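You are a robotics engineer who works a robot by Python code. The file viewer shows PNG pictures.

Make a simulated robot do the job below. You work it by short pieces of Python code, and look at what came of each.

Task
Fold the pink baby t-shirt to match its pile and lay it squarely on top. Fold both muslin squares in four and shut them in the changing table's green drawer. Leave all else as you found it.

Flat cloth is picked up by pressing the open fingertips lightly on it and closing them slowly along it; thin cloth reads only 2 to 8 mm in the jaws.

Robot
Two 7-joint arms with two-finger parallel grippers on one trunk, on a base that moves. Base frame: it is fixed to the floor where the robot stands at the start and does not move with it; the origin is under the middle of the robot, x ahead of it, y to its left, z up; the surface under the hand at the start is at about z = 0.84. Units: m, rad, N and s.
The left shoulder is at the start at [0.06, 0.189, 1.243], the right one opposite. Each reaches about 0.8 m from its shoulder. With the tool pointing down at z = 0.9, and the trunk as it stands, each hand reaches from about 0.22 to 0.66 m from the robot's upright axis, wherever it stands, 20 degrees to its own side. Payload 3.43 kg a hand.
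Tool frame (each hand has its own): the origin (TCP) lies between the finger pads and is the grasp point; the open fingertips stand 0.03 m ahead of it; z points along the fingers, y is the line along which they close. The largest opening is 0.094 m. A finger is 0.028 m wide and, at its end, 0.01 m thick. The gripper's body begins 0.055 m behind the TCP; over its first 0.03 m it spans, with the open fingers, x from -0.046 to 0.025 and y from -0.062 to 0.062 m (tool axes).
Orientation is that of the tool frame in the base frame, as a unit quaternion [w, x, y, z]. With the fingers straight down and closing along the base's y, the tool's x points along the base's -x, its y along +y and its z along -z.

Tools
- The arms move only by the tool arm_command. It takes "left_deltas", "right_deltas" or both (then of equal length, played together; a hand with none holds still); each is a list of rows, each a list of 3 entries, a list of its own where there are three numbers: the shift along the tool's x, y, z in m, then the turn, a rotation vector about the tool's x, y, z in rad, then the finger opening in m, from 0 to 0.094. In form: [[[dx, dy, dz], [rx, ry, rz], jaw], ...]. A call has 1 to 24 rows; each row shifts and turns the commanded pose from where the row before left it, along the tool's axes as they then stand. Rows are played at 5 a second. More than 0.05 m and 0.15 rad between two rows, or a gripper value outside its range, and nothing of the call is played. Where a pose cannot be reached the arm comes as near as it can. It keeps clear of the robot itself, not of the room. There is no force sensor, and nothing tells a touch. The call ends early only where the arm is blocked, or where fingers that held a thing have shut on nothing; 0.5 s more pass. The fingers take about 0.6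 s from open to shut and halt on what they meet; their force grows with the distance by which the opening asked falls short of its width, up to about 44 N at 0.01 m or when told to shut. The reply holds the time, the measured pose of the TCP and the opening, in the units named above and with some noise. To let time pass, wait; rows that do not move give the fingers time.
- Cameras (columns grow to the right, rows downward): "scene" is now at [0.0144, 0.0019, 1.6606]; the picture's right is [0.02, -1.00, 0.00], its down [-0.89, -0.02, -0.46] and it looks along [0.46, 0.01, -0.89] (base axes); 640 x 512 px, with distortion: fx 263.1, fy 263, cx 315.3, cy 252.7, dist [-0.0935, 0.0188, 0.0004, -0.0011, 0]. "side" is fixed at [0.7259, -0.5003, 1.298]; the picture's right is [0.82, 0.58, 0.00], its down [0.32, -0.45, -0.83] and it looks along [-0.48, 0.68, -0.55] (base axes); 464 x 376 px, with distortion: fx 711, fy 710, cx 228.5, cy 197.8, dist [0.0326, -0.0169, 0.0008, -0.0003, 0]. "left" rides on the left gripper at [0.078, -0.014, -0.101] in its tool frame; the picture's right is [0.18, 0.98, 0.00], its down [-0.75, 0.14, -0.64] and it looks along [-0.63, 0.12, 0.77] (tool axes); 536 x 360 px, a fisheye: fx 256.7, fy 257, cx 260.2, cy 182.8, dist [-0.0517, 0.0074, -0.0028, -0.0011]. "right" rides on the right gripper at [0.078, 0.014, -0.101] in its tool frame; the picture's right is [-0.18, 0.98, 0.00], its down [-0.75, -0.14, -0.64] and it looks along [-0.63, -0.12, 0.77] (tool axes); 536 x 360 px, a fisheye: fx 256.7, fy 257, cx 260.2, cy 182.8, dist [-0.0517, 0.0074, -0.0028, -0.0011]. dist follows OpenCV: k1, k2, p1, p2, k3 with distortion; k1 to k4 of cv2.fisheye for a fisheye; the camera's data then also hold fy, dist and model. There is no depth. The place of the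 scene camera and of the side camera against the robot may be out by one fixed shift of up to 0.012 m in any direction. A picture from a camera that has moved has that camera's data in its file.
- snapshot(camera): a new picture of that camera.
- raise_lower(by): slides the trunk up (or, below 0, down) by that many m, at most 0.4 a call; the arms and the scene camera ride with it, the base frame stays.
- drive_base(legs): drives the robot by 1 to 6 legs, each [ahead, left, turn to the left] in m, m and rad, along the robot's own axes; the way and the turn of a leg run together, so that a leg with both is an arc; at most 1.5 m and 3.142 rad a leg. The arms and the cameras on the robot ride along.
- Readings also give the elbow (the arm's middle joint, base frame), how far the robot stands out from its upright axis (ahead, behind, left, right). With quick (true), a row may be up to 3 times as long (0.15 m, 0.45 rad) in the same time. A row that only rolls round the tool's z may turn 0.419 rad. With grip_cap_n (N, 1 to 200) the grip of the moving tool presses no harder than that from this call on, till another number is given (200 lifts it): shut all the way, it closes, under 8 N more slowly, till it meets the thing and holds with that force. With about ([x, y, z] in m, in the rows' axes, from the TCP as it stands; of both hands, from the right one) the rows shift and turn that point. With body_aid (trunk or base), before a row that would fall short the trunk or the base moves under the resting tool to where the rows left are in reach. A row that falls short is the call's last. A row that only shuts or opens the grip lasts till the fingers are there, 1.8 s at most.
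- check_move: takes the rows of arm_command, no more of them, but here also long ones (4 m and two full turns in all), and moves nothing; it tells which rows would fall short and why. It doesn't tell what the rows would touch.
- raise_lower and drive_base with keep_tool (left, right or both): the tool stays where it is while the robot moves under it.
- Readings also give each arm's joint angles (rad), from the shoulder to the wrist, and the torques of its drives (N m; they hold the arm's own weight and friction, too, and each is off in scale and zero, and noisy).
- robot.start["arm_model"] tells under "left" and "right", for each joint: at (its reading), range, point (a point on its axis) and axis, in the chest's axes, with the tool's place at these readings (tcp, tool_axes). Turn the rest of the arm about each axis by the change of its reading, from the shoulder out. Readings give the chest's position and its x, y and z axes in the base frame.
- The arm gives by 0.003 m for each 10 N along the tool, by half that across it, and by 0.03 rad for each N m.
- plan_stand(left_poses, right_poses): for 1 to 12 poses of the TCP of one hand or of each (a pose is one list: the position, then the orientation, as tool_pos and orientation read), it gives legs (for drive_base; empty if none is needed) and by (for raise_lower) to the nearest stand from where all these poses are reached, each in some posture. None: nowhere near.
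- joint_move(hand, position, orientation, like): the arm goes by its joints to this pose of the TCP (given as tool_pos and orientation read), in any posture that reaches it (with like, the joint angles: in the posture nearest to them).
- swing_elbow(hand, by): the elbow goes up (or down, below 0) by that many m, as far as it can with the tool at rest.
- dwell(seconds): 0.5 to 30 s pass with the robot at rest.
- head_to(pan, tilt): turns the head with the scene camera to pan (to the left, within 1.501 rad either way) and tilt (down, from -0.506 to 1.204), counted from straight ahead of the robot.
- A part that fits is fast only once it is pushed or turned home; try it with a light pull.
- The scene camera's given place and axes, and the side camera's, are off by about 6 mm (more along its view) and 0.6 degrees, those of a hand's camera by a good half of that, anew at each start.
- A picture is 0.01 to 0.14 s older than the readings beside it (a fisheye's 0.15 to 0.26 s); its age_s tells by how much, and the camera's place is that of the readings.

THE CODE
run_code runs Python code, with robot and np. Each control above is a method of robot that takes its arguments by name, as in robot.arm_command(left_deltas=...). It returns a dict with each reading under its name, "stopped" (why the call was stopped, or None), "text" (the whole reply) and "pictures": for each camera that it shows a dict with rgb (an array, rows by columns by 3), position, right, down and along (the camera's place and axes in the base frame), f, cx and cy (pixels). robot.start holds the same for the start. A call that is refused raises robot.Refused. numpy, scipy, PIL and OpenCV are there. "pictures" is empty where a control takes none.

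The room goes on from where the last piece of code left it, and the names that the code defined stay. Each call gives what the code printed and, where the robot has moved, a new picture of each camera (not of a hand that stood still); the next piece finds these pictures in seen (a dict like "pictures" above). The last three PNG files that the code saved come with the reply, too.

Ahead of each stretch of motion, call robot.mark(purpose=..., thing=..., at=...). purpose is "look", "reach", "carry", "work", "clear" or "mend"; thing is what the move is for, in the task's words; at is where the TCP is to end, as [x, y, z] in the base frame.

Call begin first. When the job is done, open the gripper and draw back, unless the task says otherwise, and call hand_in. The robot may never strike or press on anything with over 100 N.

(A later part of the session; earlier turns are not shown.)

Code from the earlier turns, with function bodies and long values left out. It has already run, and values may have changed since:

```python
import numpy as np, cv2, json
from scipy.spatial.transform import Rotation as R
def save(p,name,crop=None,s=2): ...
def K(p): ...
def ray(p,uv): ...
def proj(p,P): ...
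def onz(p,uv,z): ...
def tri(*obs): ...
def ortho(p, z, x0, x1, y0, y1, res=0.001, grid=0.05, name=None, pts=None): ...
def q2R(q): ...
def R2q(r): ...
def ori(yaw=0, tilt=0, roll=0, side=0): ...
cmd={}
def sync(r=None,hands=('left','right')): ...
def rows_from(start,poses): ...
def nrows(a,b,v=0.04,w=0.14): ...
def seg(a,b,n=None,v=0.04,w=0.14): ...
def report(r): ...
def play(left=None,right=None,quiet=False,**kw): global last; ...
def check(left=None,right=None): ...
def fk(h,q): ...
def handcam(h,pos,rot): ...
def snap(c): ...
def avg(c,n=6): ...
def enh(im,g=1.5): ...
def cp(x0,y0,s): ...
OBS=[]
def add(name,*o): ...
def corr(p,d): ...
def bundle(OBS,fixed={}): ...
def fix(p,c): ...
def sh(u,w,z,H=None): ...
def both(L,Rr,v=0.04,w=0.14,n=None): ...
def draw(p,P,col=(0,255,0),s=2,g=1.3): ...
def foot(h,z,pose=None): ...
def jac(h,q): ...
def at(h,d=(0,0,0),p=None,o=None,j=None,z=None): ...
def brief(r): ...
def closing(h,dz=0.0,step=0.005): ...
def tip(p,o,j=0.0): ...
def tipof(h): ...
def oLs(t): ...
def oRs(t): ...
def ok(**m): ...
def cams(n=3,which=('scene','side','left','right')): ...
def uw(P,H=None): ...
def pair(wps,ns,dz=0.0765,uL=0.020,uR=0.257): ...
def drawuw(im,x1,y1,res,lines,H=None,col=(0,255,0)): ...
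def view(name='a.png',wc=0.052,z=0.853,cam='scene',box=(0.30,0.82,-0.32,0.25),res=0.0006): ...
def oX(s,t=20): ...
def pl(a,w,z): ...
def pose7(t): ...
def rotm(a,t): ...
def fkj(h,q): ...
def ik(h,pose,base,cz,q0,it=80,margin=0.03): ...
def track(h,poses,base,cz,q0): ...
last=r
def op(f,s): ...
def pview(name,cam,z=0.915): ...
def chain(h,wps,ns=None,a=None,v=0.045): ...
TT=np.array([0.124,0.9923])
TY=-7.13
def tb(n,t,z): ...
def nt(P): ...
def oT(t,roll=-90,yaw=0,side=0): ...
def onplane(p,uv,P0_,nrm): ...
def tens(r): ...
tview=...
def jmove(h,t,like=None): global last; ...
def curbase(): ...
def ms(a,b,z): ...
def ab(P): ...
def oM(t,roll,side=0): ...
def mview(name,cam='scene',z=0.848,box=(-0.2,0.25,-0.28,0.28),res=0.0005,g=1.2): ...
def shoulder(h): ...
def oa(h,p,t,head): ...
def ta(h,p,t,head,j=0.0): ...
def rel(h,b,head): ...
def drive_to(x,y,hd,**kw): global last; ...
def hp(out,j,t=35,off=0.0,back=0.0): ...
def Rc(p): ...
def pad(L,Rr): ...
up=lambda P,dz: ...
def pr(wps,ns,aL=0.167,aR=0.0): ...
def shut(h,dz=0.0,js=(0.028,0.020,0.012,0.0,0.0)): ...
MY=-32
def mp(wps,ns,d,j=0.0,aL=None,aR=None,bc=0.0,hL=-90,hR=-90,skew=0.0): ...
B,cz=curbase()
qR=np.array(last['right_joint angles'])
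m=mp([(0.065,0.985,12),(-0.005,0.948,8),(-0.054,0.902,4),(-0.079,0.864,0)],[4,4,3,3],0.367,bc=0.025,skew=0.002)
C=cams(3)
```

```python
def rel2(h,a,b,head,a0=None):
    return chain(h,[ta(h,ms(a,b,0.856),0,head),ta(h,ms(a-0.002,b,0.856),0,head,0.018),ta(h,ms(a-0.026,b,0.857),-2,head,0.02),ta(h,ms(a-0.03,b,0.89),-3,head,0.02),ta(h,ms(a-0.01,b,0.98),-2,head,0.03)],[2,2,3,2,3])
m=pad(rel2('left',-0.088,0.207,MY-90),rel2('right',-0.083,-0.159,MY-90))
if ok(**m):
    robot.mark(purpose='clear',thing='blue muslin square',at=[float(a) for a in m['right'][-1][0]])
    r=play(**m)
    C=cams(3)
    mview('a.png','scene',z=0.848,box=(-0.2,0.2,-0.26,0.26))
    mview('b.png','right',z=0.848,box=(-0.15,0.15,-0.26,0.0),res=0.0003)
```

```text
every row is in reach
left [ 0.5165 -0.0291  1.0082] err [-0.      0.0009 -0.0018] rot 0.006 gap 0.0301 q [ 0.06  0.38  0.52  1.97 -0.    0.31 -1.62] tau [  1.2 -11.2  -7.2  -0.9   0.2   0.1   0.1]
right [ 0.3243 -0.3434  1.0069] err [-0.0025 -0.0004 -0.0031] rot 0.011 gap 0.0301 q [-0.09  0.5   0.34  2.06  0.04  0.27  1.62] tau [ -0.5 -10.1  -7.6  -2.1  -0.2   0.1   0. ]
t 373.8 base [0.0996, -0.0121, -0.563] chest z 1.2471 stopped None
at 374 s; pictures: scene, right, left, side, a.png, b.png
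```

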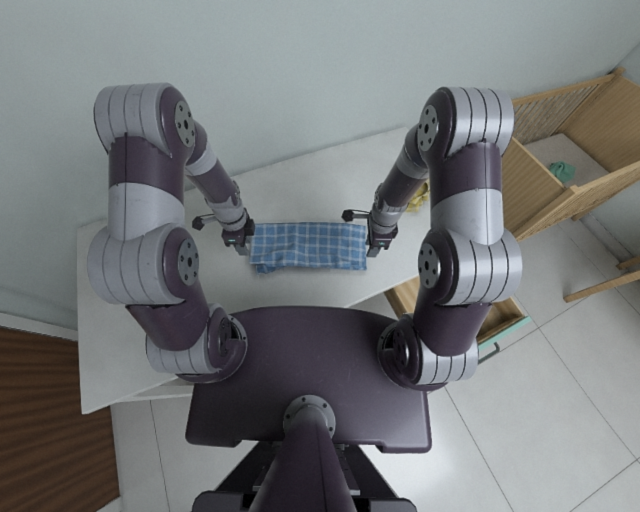

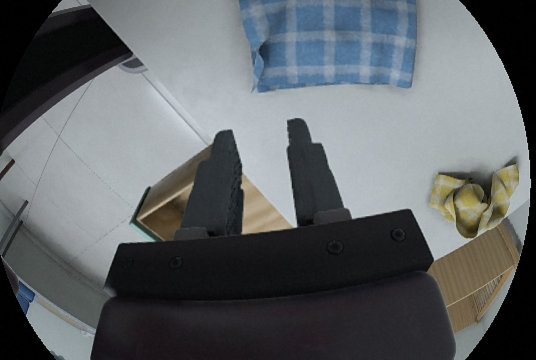

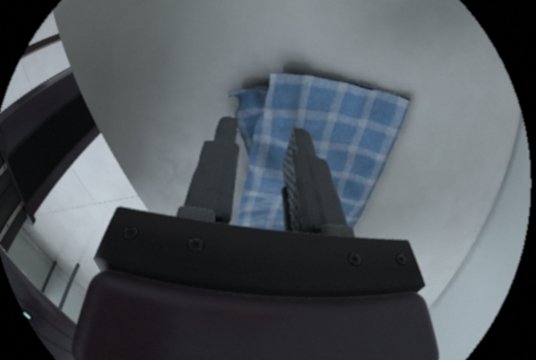

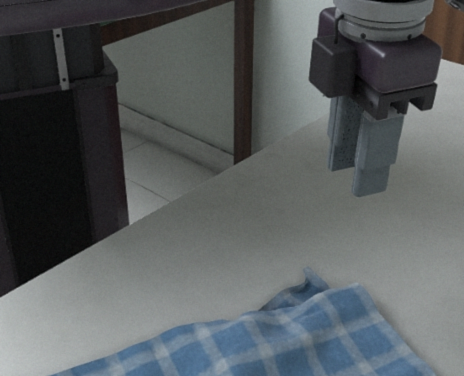

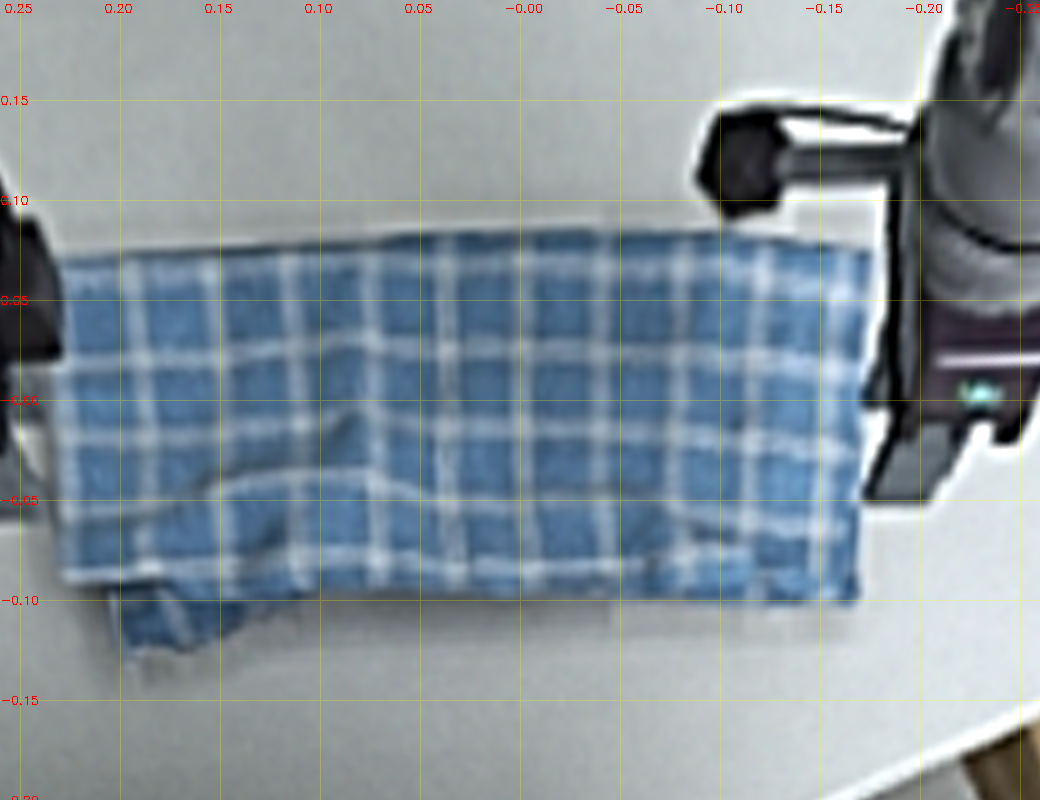

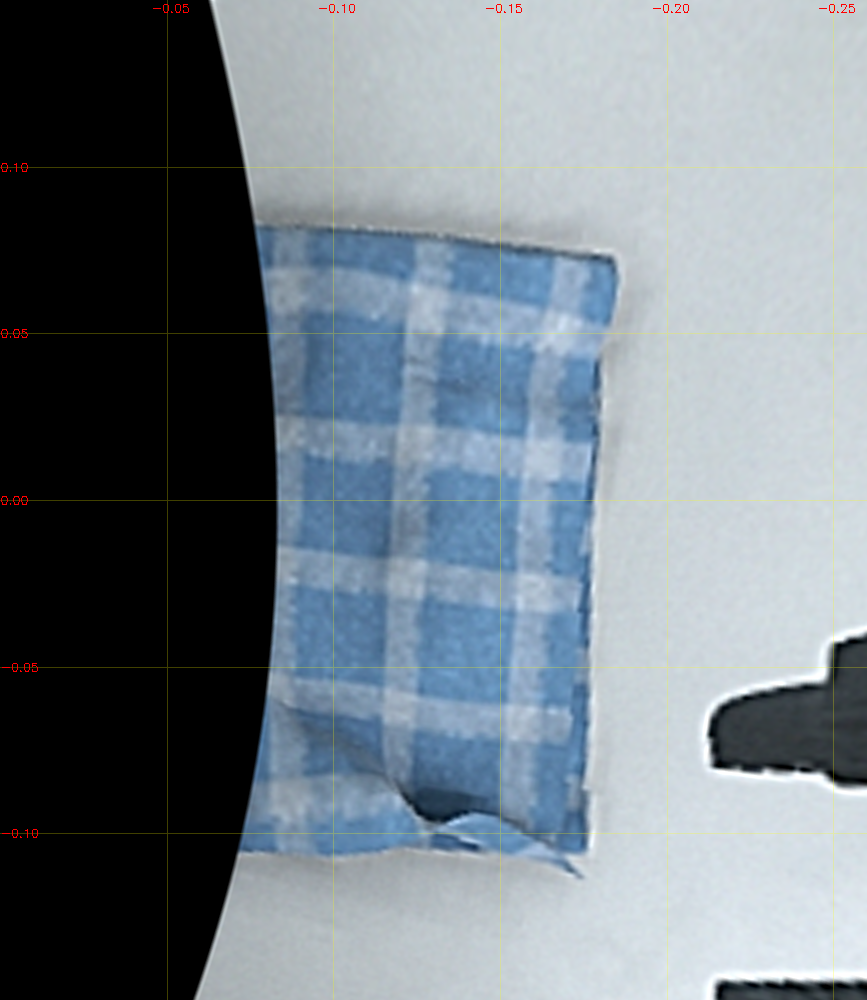

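```python
HL=tip(ms(0.066,-0.10,0.965),ori(MY),0.04); HR=tip(ms(-0.09,-0.16,0.965),ori(MY,6),0.04)
m=both(HL,HR)
print(len(m['left']))
qL=np.array(last['left_joint angles']); qR=np.array(last['right_joint angles'])
P=tb(-0.2,-0.135,0); D=[P[0],P[1],np.radians(-92)]
for Bx in (B,D):
    print([(np.round(a,2).tolist(),round(e,4)) for a,e in (ik('left',HL,Bx,cz,qL),ik('right',HR,Bx,cz,qR))])
if ok(**m):
    robot.mark(purpose='reach',thing='blue muslin square',at=[float(a) for a in HR[0]])
    r=play(**m)
    r=drive_to(D[0],D[1],-92,keep_tool='both')
    C=cams(3)
```

```text
12
[([-0.56, 1.31, -0.22, 1.11, 0.0, 0.93, 0.56], 0.0018), ([-0.09, 0.52, 0.35, 2.16, -0.47, 0.02, 0.56], 0.0001)]
[([0.91, 0.46, 0.49, 1.93, -0.0, 0.25, 0.14], 0.0001), ([-1.23, 0.94, 0.1, 1.46, -0.03, 0.54, 0.21], 0.0001)]
every row is in reach
left [ 0.4912 -0.3763  0.9941] err [-0.0008  0.0005 -0.0009] rot 0.005 gap 0.0391 q [-0.55  1.14  0.11  0.93 -0.    0.95  0.56] tau [  0.3 -17.7  -9.9  -3.2   0.2   0.    0.1]
right [ 0.3227 -0.3444  0.9919] err [-0.0025 -0.0011 -0.0029] rot 0.010 gap 0.0391 q [-0.09  0.48  0.4   2.14 -0.47  0.    0.56] tau [-0.7 -9.9 -7.  -1.5 -0.1 -0.1  0. ]
t 377.5 base [0.0996, -0.0121, -0.563] chest z 1.2468 stopped None
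left [ 0.4942 -0.3734  0.9935] err [0. 0. 0.] rot 0.000 gap 0.0391 q [ 0.62  0.45  0.53  1.86 -0.01  0.29  0.27] tau [  0.3 -12.4  -7.8  -0.7   0.1   0.2   0.1]
right [ 0.3258 -0.3421  0.9913] err [0. 0. 0.] rot 0.000 gap 0.0391 q [-1.09  0.92 -0.01  1.69 -0.04  0.42  0.25] tau [ -0.5 -15.   -8.9  -3.   -0.2  -0.1   0. ]
t 385.0 base [0.0687, -0.0953, -1.432] chest z 1.247 stopped None
Traceback (most recent call last):
  File "code121", line 12, in <module>
    C=cams(3)
  File "code14", line 3, in cams
    return {c:fix(avg(c,n),c) for c in which}
              ~~~^^^^^^^^^^^^
  File "code8", line 44, in fix
    def fix(p,c): return corr(p,D[c])
                                ~^^^
TypeError: list indices must be integers or slices, not str
at 385 s; pictures: scene, right, left, side
```

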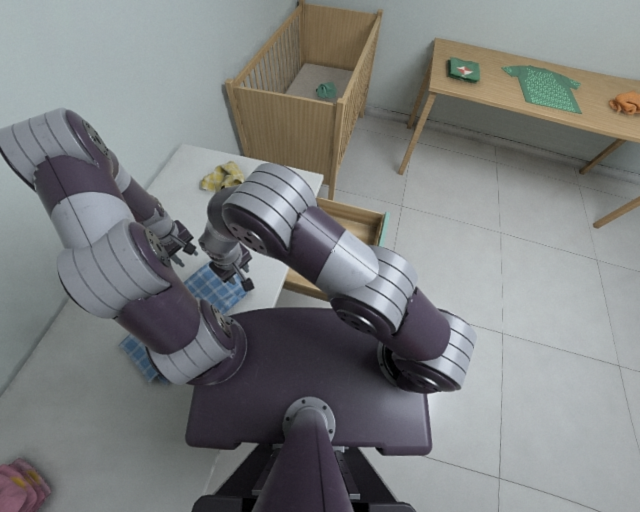

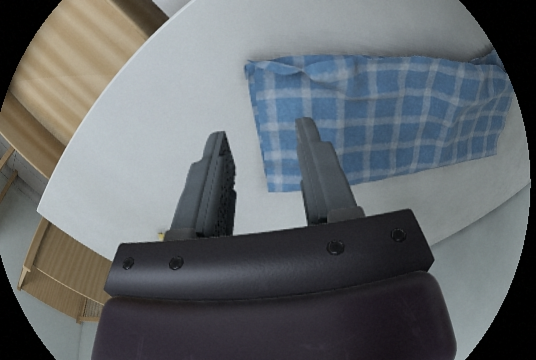

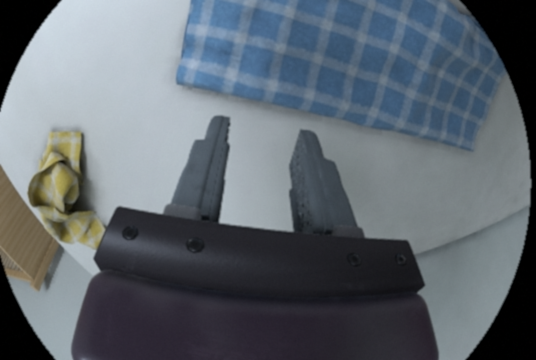

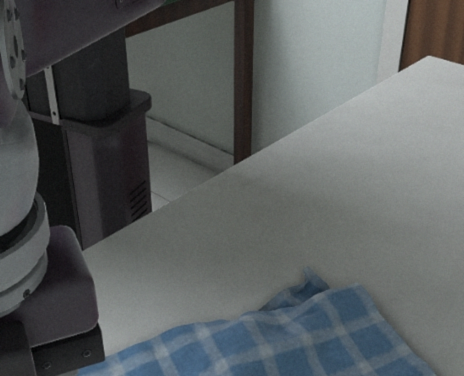

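```python
oldside=C['side']['position'].copy()
D,X_,s_=bundle(OBS)
C=cams(3); print(oldside,C['side']['position'])
mview('a.png','right',z=0.848,box=(-0.14,0.12,-0.24,0.02),res=0.0003)
mview('b.png','left',z=0.848,box=(-0.14,0.12,-0.24,0.02),res=0.0003)
tview('c.png','scene',z=0.80,box=(0.27-0.36,0.27+0.1,-0.9,-0.3),res=0.0007)
B,cz=curbase(); print(B,nt([B[0],B[1],0]),nt(np.r_[shoulder('left'),0]),nt(np.r_[shoulder('right'),0]))
```

```text
[ 0.7219 -0.4997  1.2955] [ 0.7219 -0.4997  1.2955]
[0.0687, -0.0953, -1.432] [[-0.1894 -0.1197  0.    ]] [[ 0.0087 -0.1285  0.    ]] [[-0.3563 -0.2268  0.    ]]
at 385 s; pictures: a.png, b.png, c.png
```

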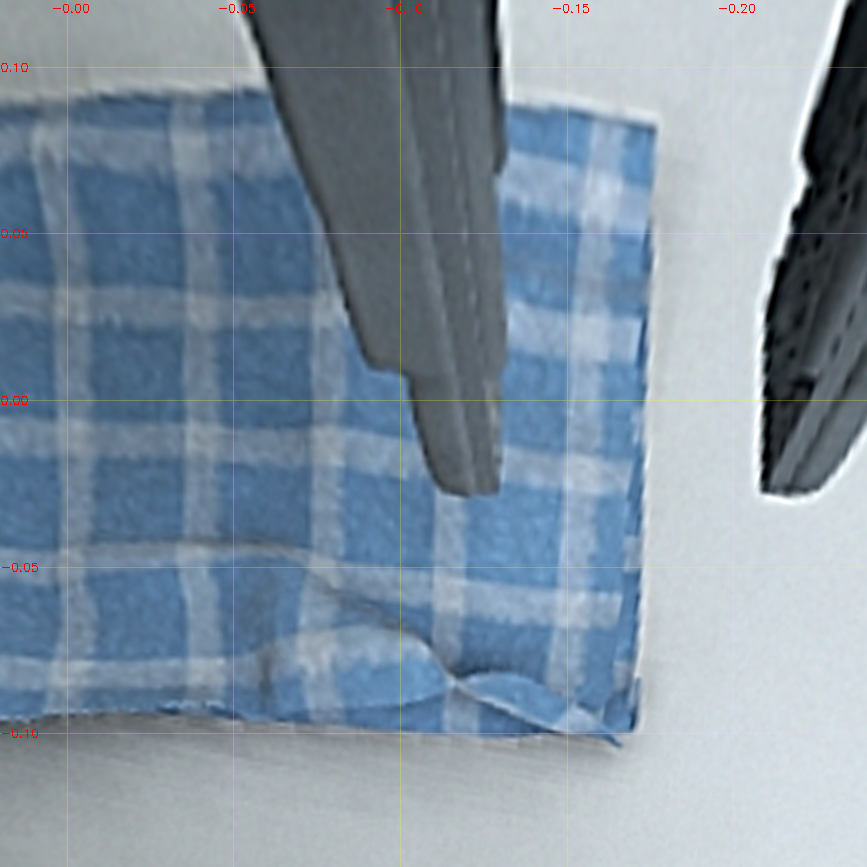

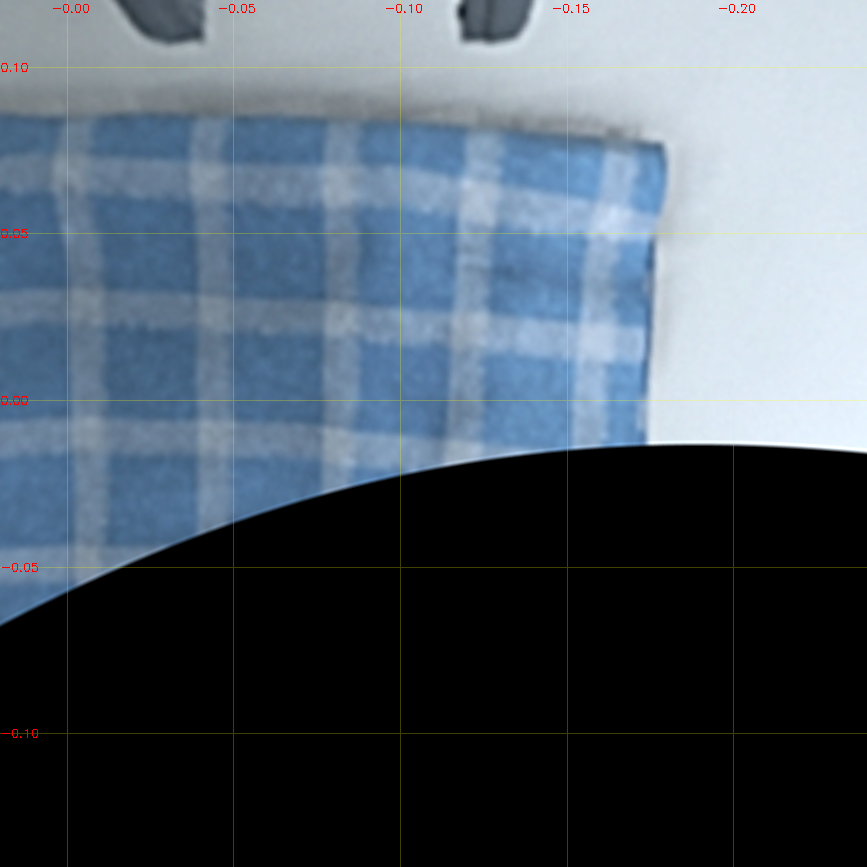

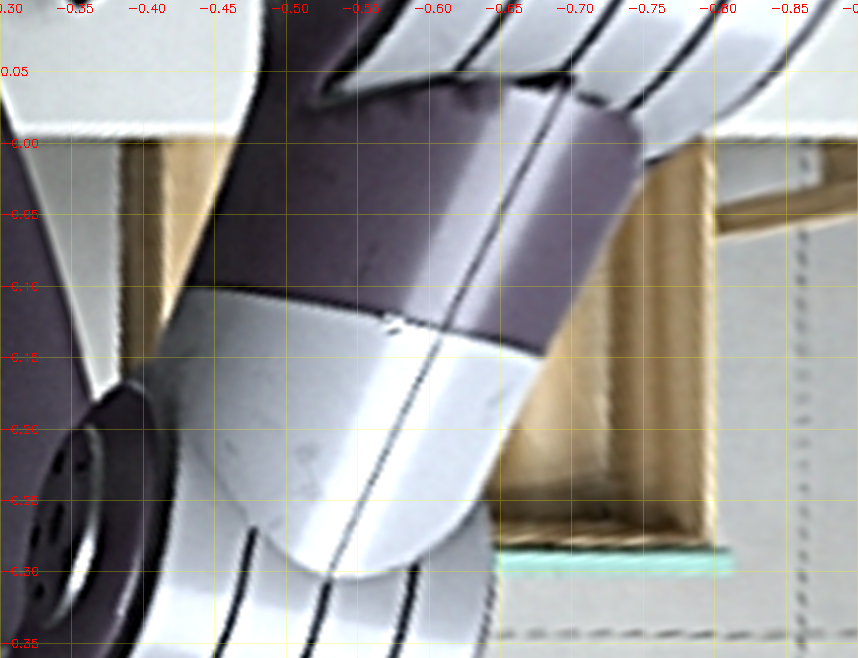

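```python
hd=MY-2.6
GL=tip(ms(0.065,-0.163,0.8425),ori(hd,-4),0.046); GR=tip(ms(-0.074,-0.157,0.8445),ori(hd,6),0.046)
m=pad(chain('left',[up(GL,0.03),up(GL,0.01),GL],[3,1,1]),chain('right',[up(GR,0.03),up(GR,0.01),GR],[3,1,1]))
if ok(**m):
    robot.mark(purpose='reach',thing='blue muslin square',at=[float(a) for a in GR[0]])
    r=play(**m); brief(r)
```

```text
every row is in reach
left [ 0.4579 -0.4313  0.8725] err [-0.0016 -0.0004  0.0001] rot 0.005 gap 0.0462 q [0.44 0.87 0.55 1.52 0.09 0.25 0.3 ] tau [  0.1 -13.7  -7.6  -0.5   0.1   0.1   0.1]
right [ 0.3403 -0.3492  0.8761] err [-0.0002 -0.0001  0.0018] rot 0.007 gap 0.046 q [-1.09  1.24  0.04  1.43 -0.07  0.33  0.32] tau [ -0.9 -13.6  -7.6  -2.2  -0.1  -0.1   0. ]
t 387.1 base [0.0687, -0.0953, -1.432] chest z 1.247 stopped None
l z 0.8725 dz +0.0001 tau [-13.7  -7.6  -0.5] | r z 0.8761 dz +0.0018 tau [-13.6  -7.6  -2.2]
at 387 s; pictures: scene, right, left, side
```

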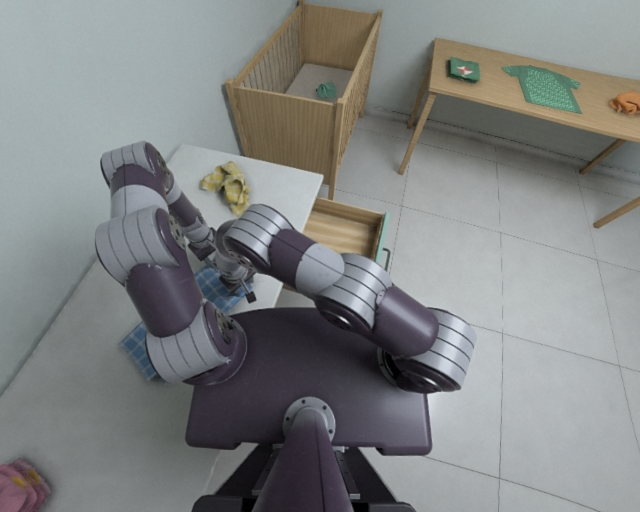

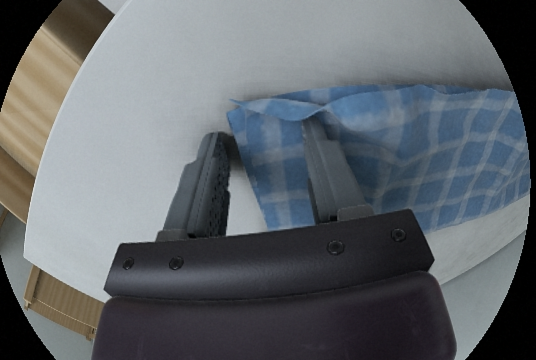

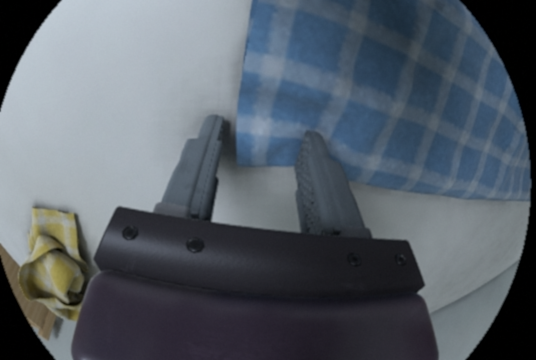

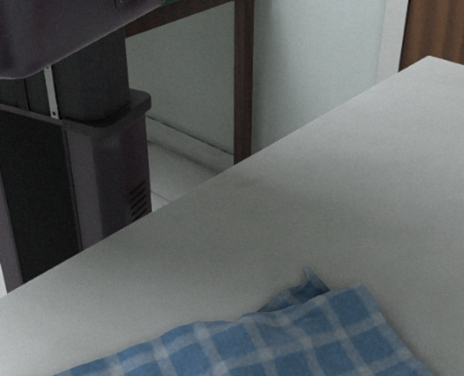

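```python
robot.mark(purpose='work',thing='blue muslin square',at=[float(a) for a in GR[0]])
r=play(left=[at('left',d=(0,0,-0.003))],quiet=True); brief(r)
dl=r['left_tool_pos'][2]-cmd['left'][0][2]
if dl>0.0009:
    js=(0.038,0.030,0.021,0.012,0.0,0.0)
    r=play(left=shut('left',dl-0.002,js),right=shut('right',-0.0004,js),quiet=True); brief(r); print(r['left_finger_gap'],r['right_finger_gap'],r['time'])
```

```text
l z 0.8722 dz +0.0028 tau [-11.2  -6.2   0. ] | r z 0.8762 dz +0.0019 tau [-13.4  -7.7  -2.4]
l z 0.8738 dz +0.0036 tau [-11.4  -5.7   0.2] | r z 0.8763 dz +0.0024 tau [-13.2  -7.1  -1.7]
0.0066 0.0092 404.3
at 404 s; pictures: scene, right, left, side
```

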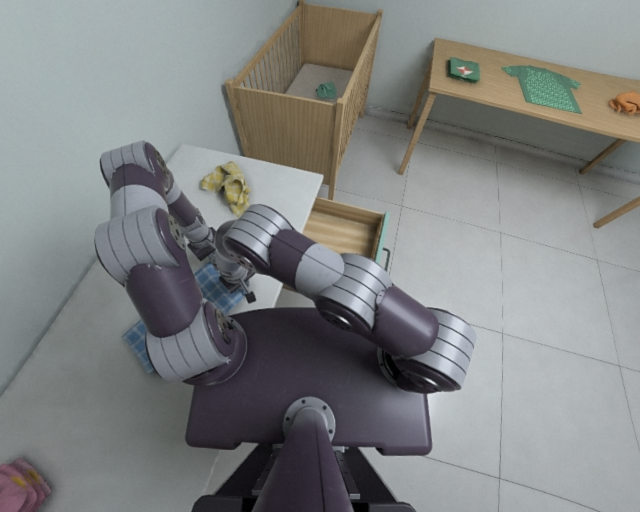

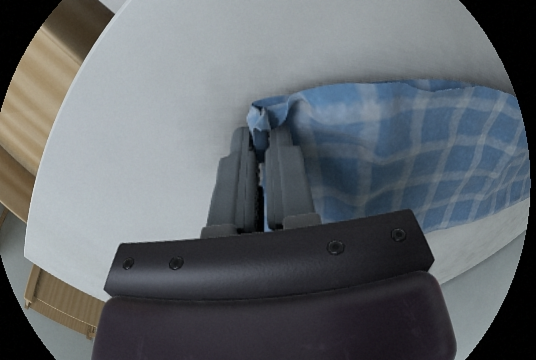

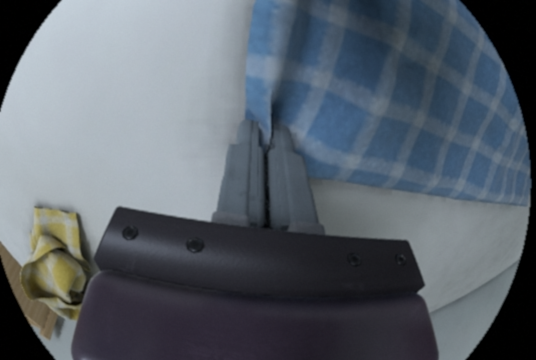

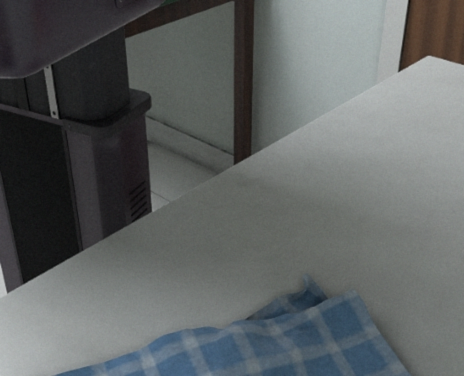

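```python
C=cams(4,('left','right'))
save(enh(C['right']['rgb'],1.4),'r.png',(200,70,330,240),6)
save(enh(C['left']['rgb'],1.4),'l.png',(200,60,340,230),5)
```

```text
at 404 s; pictures: r.png, l.png
```

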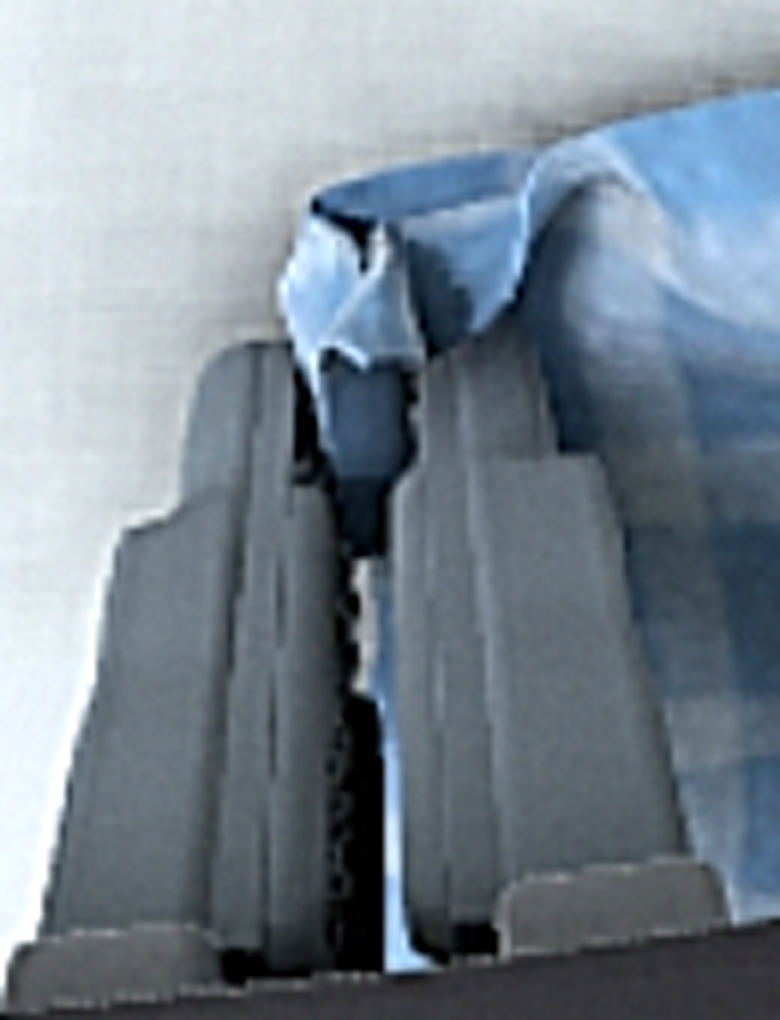

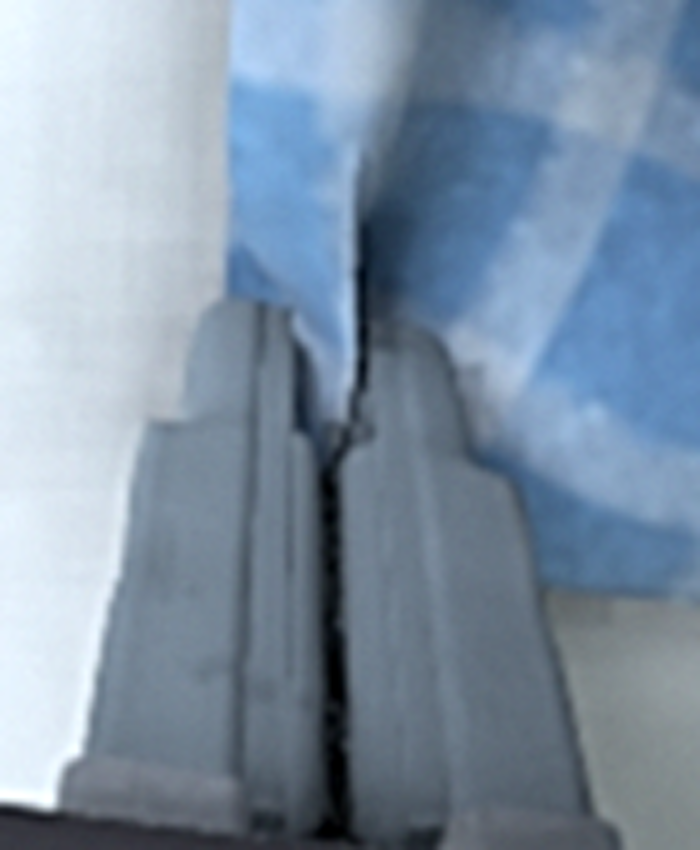

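```python
m=both(tip(ms(0.068,-0.145,0.985),ori(hd,-3)),tip(ms(-0.076,-0.139,0.985),ori(hd,7)),n=6)
if ok(**m):
    robot.mark(purpose='carry',thing='blue muslin square',at=[float(a) for a in m['right'][-1][0]])
    r=play(**m)
    C=cams(4)
    save(enh(C['right']['rgb'],1.4),'r.png',(180,20,460,240),4)
    save(enh(C['side']['rgb'],1.3),'d.png',None,2)
```

```text
every row is in reach
left [ 0.4682 -0.4165  1.0149] err [-0.0029  0.0004 -0.0001] rot 0.005 gap 0.003 q [0.49 0.47 0.48 1.78 0.04 0.47 0.3 ] tau [  1.5 -13.1  -9.1  -2.7   0.   -0.2   0.1]
right [ 0.348  -0.3321  1.0156] err [0.0001 0.0004 0.0008] rot 0.005 gap 0.003 q [-1.13  0.9   0.    1.61 -0.08  0.51  0.38] tau [ -0.6 -14.1  -8.9  -3.1  -0.    0.5  -0. ]
t 406.0 base [0.0687, -0.0953, -1.432] chest z 1.247 stopped None
at 406 s; pictures: scene, right, left, side, r.png, d.png
```

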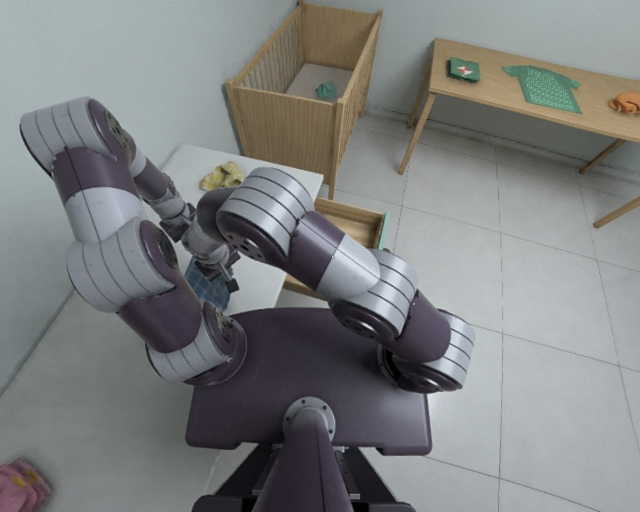

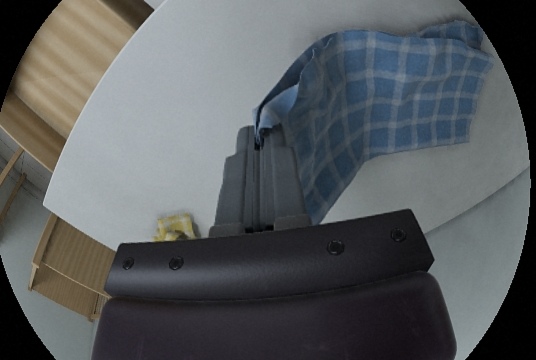

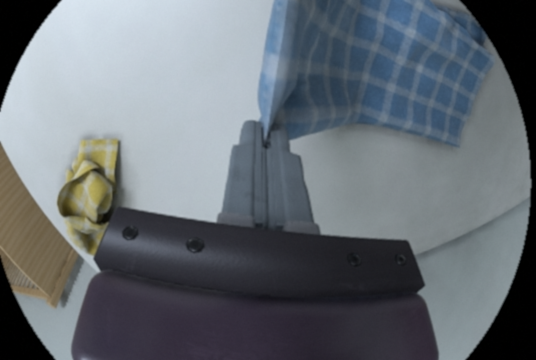

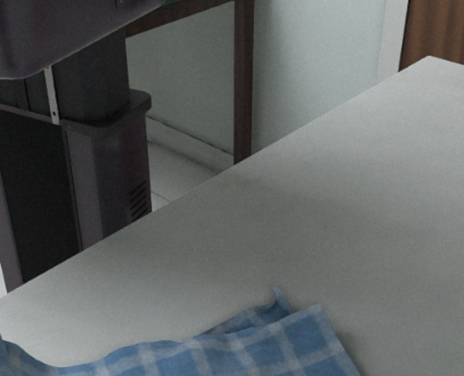

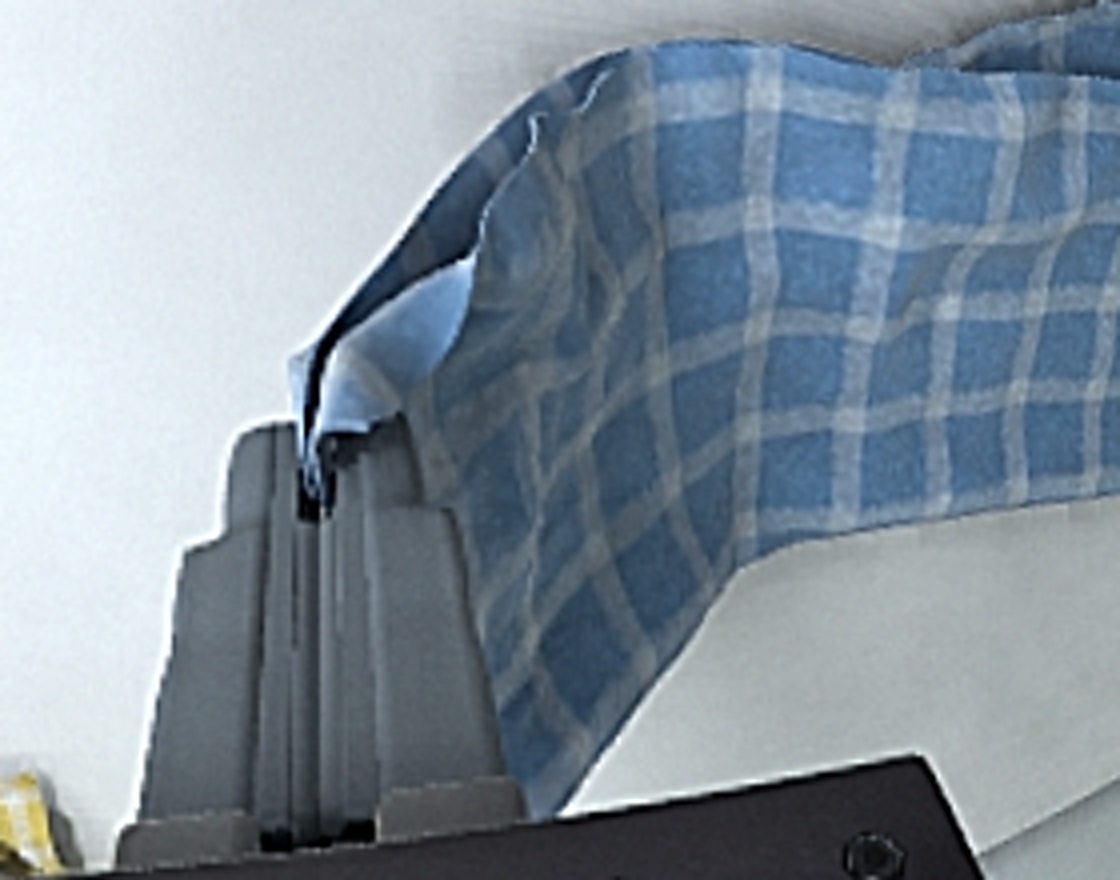

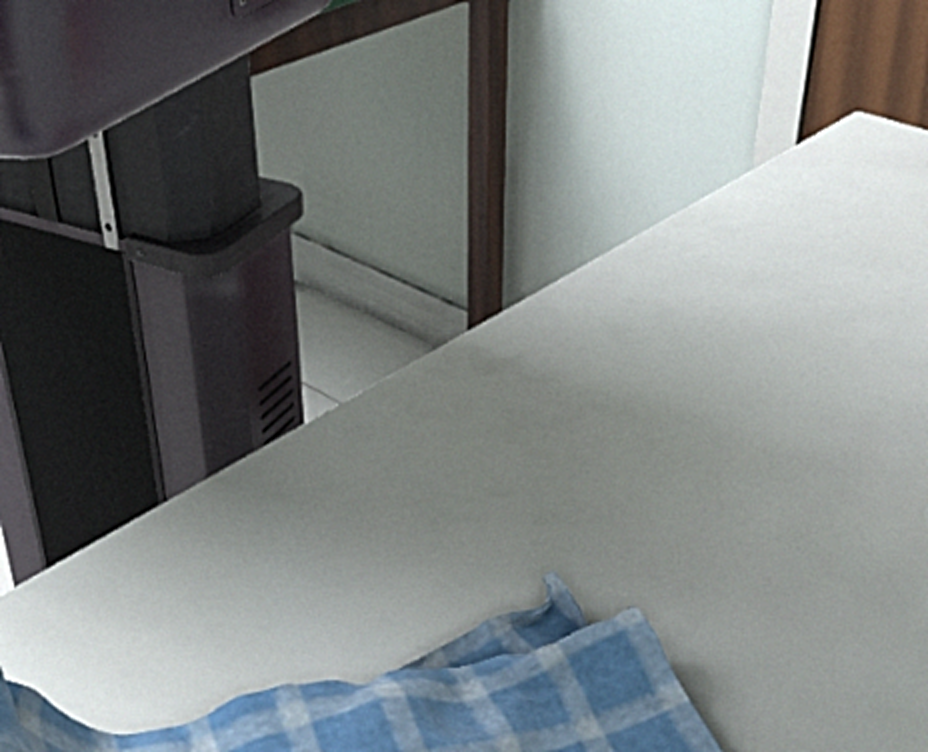

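```python
print(nt(tipof('left')),nt(tipof('right')))
SP=0.146
def pairT(n,t,z,ang,tl,tr,j=0.0,sp=None):
    sp=sp or SP; e=np.array([np.cos(np.radians(ang)),np.sin(np.radians(ang))])*sp/2
    return ta('left',tb(n+e[0],t+e[1],z),tl,TY+ang,j),ta('right',tb(n-e[0],t-e[1],z),tr,TY+ang,j)
def pchain(W,ns):
    return pad(chain('left',[w[0] for w in W],ns),chain('right',[w[1] for w in W],ns))
W=[pairT(0.16,-0.385,1.12,-20,4,14),pairT(0.10,-0.43,1.25,-10,18,22),pairT(0.0,-0.47,1.265,-3,21,22),pairT(-0.14,-0.49,1.24,0,20,16)]
m=pchain(W,[5,6,4,6]); print(len(m['left']))
qL=np.array(last['left_joint angles']); qR=np.array(last['right_joint angles'])
for (a,e),(b,e2) in list(zip(track('left',m['left'],B,cz,qL),track('right',m['right'],B,cz,qR)))[::3]: print(np.round(a,2),round(e,4),np.round(b,2),round(e2,4))
good=ok(**m)
for dzc in (0,-0.1):
    for w in (pairT(-0.14,-0.52,1.09,0,10,8),pairT(-0.14,-0.76,0.87,0,24,14),pairT(-0.14,-0.545,0.735,0,0,4)):
        a,e=ik('left',w[0],B,cz+dzc,[0,0.8,0.2,1.5,0,0.4,1.5]); b,e2=ik('right',w[1],B,cz+dzc,[-0.3,0.8,0.2,1.5,0,0.4,-1])
        print(dzc,np.round(a,2),round(e,4),np.round(b,2),round(e2,4))
```

```text
[[ 0.2484 -0.3882  0.985 ]] [[ 0.1203 -0.3222  0.985 ]]
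21
[0.47 0.41 0.45 1.8  0.03 0.51 0.36] 0.0 [-1.1   0.82 -0.    1.67 -0.06  0.51  0.29] 0.0
[0.41 0.22 0.37 1.87 0.01 0.64 0.51] 0.0 [-1.03  0.61 -0.04  1.8  -0.01  0.55  0.11] 0.0
[0.34 0.05 0.3  1.93 0.02 0.72 0.66] 0.0 [-0.96  0.43 -0.08  1.89 -0.01  0.61 -0.05] 0.0
[ 0.24 -0.09  0.23  1.95  0.01  0.78  0.85] 0.0 [-0.87  0.28 -0.13  1.95 -0.    0.69 -0.23] 0.0
[ 0.06 -0.16  0.19  1.97  0.    0.8   1.13] 0.0 [-0.72  0.14 -0.16  2.05  0.    0.73 -0.47] 0.0
[-0.15 -0.17  0.19  1.98 -0.01  0.78  1.42] 0.0 [-0.54  0.02 -0.16  2.16  0.01  0.75 -0.73] 0.0
[-0.35 -0.14  0.21  1.97 -0.01  0.75  1.64] 0.0 [-0.36 -0.05 -0.15  2.26  0.01  0.77 -0.94] 0.0
every row is in reach
0 [-0.45  0.35  0.22  1.91  0.    0.49  1.76] 0.0 [-0.18  0.16  0.27  2.15  0.    0.42 -1.13] 0.0
0 [-0.38  1.48  0.02  0.79  0.    0.43  1.69] 0.0002 [ 0.01  1.23  0.16  1.13  0.    0.39 -1.32] 0.0001
0 [-0.44  1.44  0.25  1.14  0.    0.31  1.75] 0.0001 [-0.15  1.26  0.46  1.43 -0.   -0.08 -1.16] 0.0002
-0.1 [-0.45  0.23  0.09  1.84  0.    0.81  1.76] 0.0001 [-0.18  0.03  0.12  2.08  0.    0.78 -1.13] 0.0001
-0.1 [-0.38  1.21  0.04  0.98  0.    0.49  1.69] 0.0 [ 0.01  0.99  0.13  1.28  0.    0.5  -1.31] 0.0
-0.1 [-0.44  1.11  0.28  1.41  0.    0.34  1.75] 0.0 [-0.15  0.92  0.47  1.7   0.01 -0.02 -1.17] 0.0002
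at 406 s; pictures: scene, side
```

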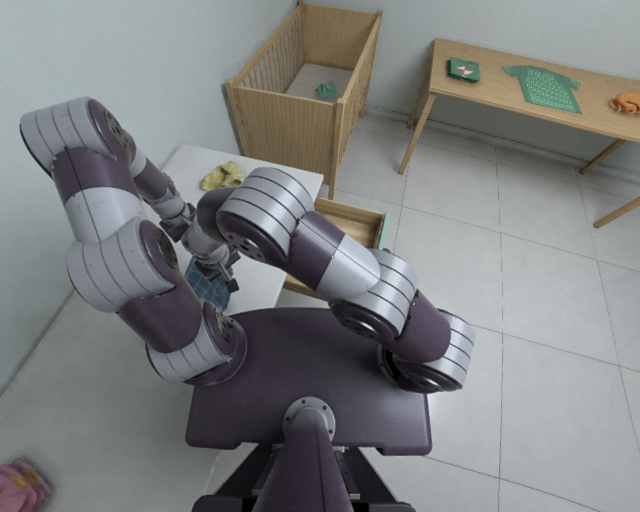

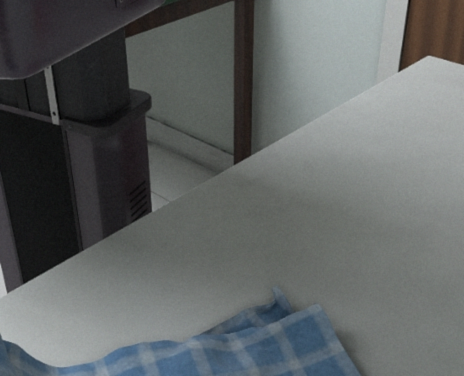

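```python
def pT(t,z,tl,tr,j=0.0,n=-0.14,lean=0.0):
    a,b=pairT(n,t,z,0,tl,tr,j)
    if lean:
        rl=R.from_rotvec(np.r_[TT,0]*np.radians(lean))   # top of the left hand toward the table
        a=tip(tb(n+SP/2,t,z),rl*a[1],j)
    return a,b
W2=[pT(-0.49,1.12,10,10),pT(-0.53,1.07,10,10),pT(-0.765,0.87,24,16),pT(-0.66,0.84,12,9),pT(-0.58,0.785,2,4,lean=2),pT(-0.56,0.738,0,3,lean=3),pT(-0.535,0.738,0,3,0.02,lean=3),pT(-0.54,0.95,0,5,0.02,lean=3)]
AL=W+W2
r_=check(left=[w[0] for w in AL],right=[w[1] for w in AL])
```

```text
every row is in reach
at 406 s; pictures: scene, side
```

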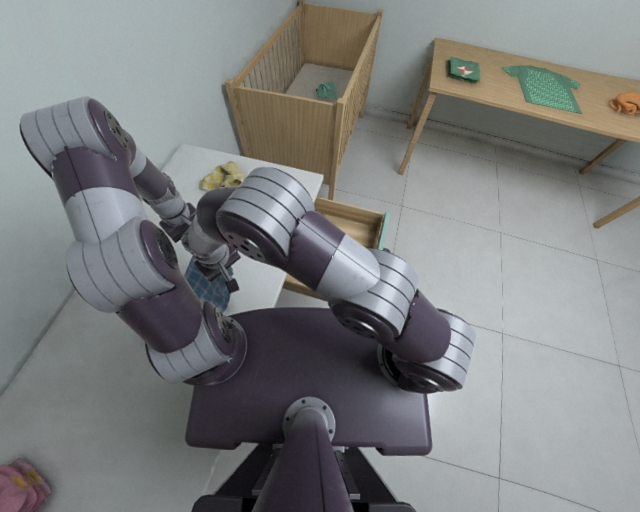

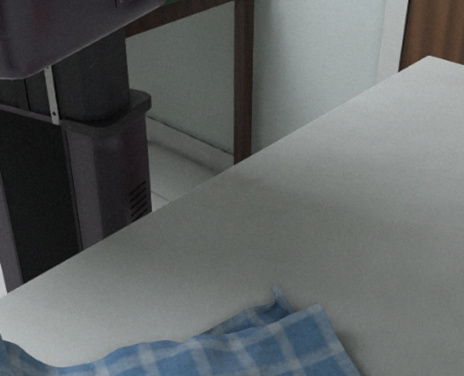

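```python
robot.mark(purpose='carry',thing='blue muslin square',at=[float(a) for a in m['right'][-1][0]])
r=play(**m)
C=cams(3)
save(enh(C['scene']['rgb'],1.3),'s.png',(200,100,460,330),4)
save(np.hstack([enh(C['left']['rgb'],1.3),enh(C['right']['rgb'],1.3)]),'h.png',None,1.5)
```

```text
left [ 0.142  -0.4684  1.2683] err [-0.0056 -0.0002  0.0001] rot 0.005 gap 0.003 q [-0.49 -0.06  0.12  2.02 -0.01  0.71  1.8 ] tau [ 2.8 -8.2 -6.3 -3.2 -0.6 -0.1  0. ]
right [-0.0055 -0.4508  1.2691] err [-0.0019  0.0013  0.0003] rot 0.013 gap 0.003 q [-0.23 -0.17 -0.02  2.26  0.02  0.78 -1.08] tau [ 0.5 -3.5 -5.5 -4.7 -1.1  0.3  0. ]
t 411.0 base [0.0687, -0.0953, -1.432] chest z 1.2474 stopped None
at 412 s; pictures: scene, right, left, side, s.png, h.png
```

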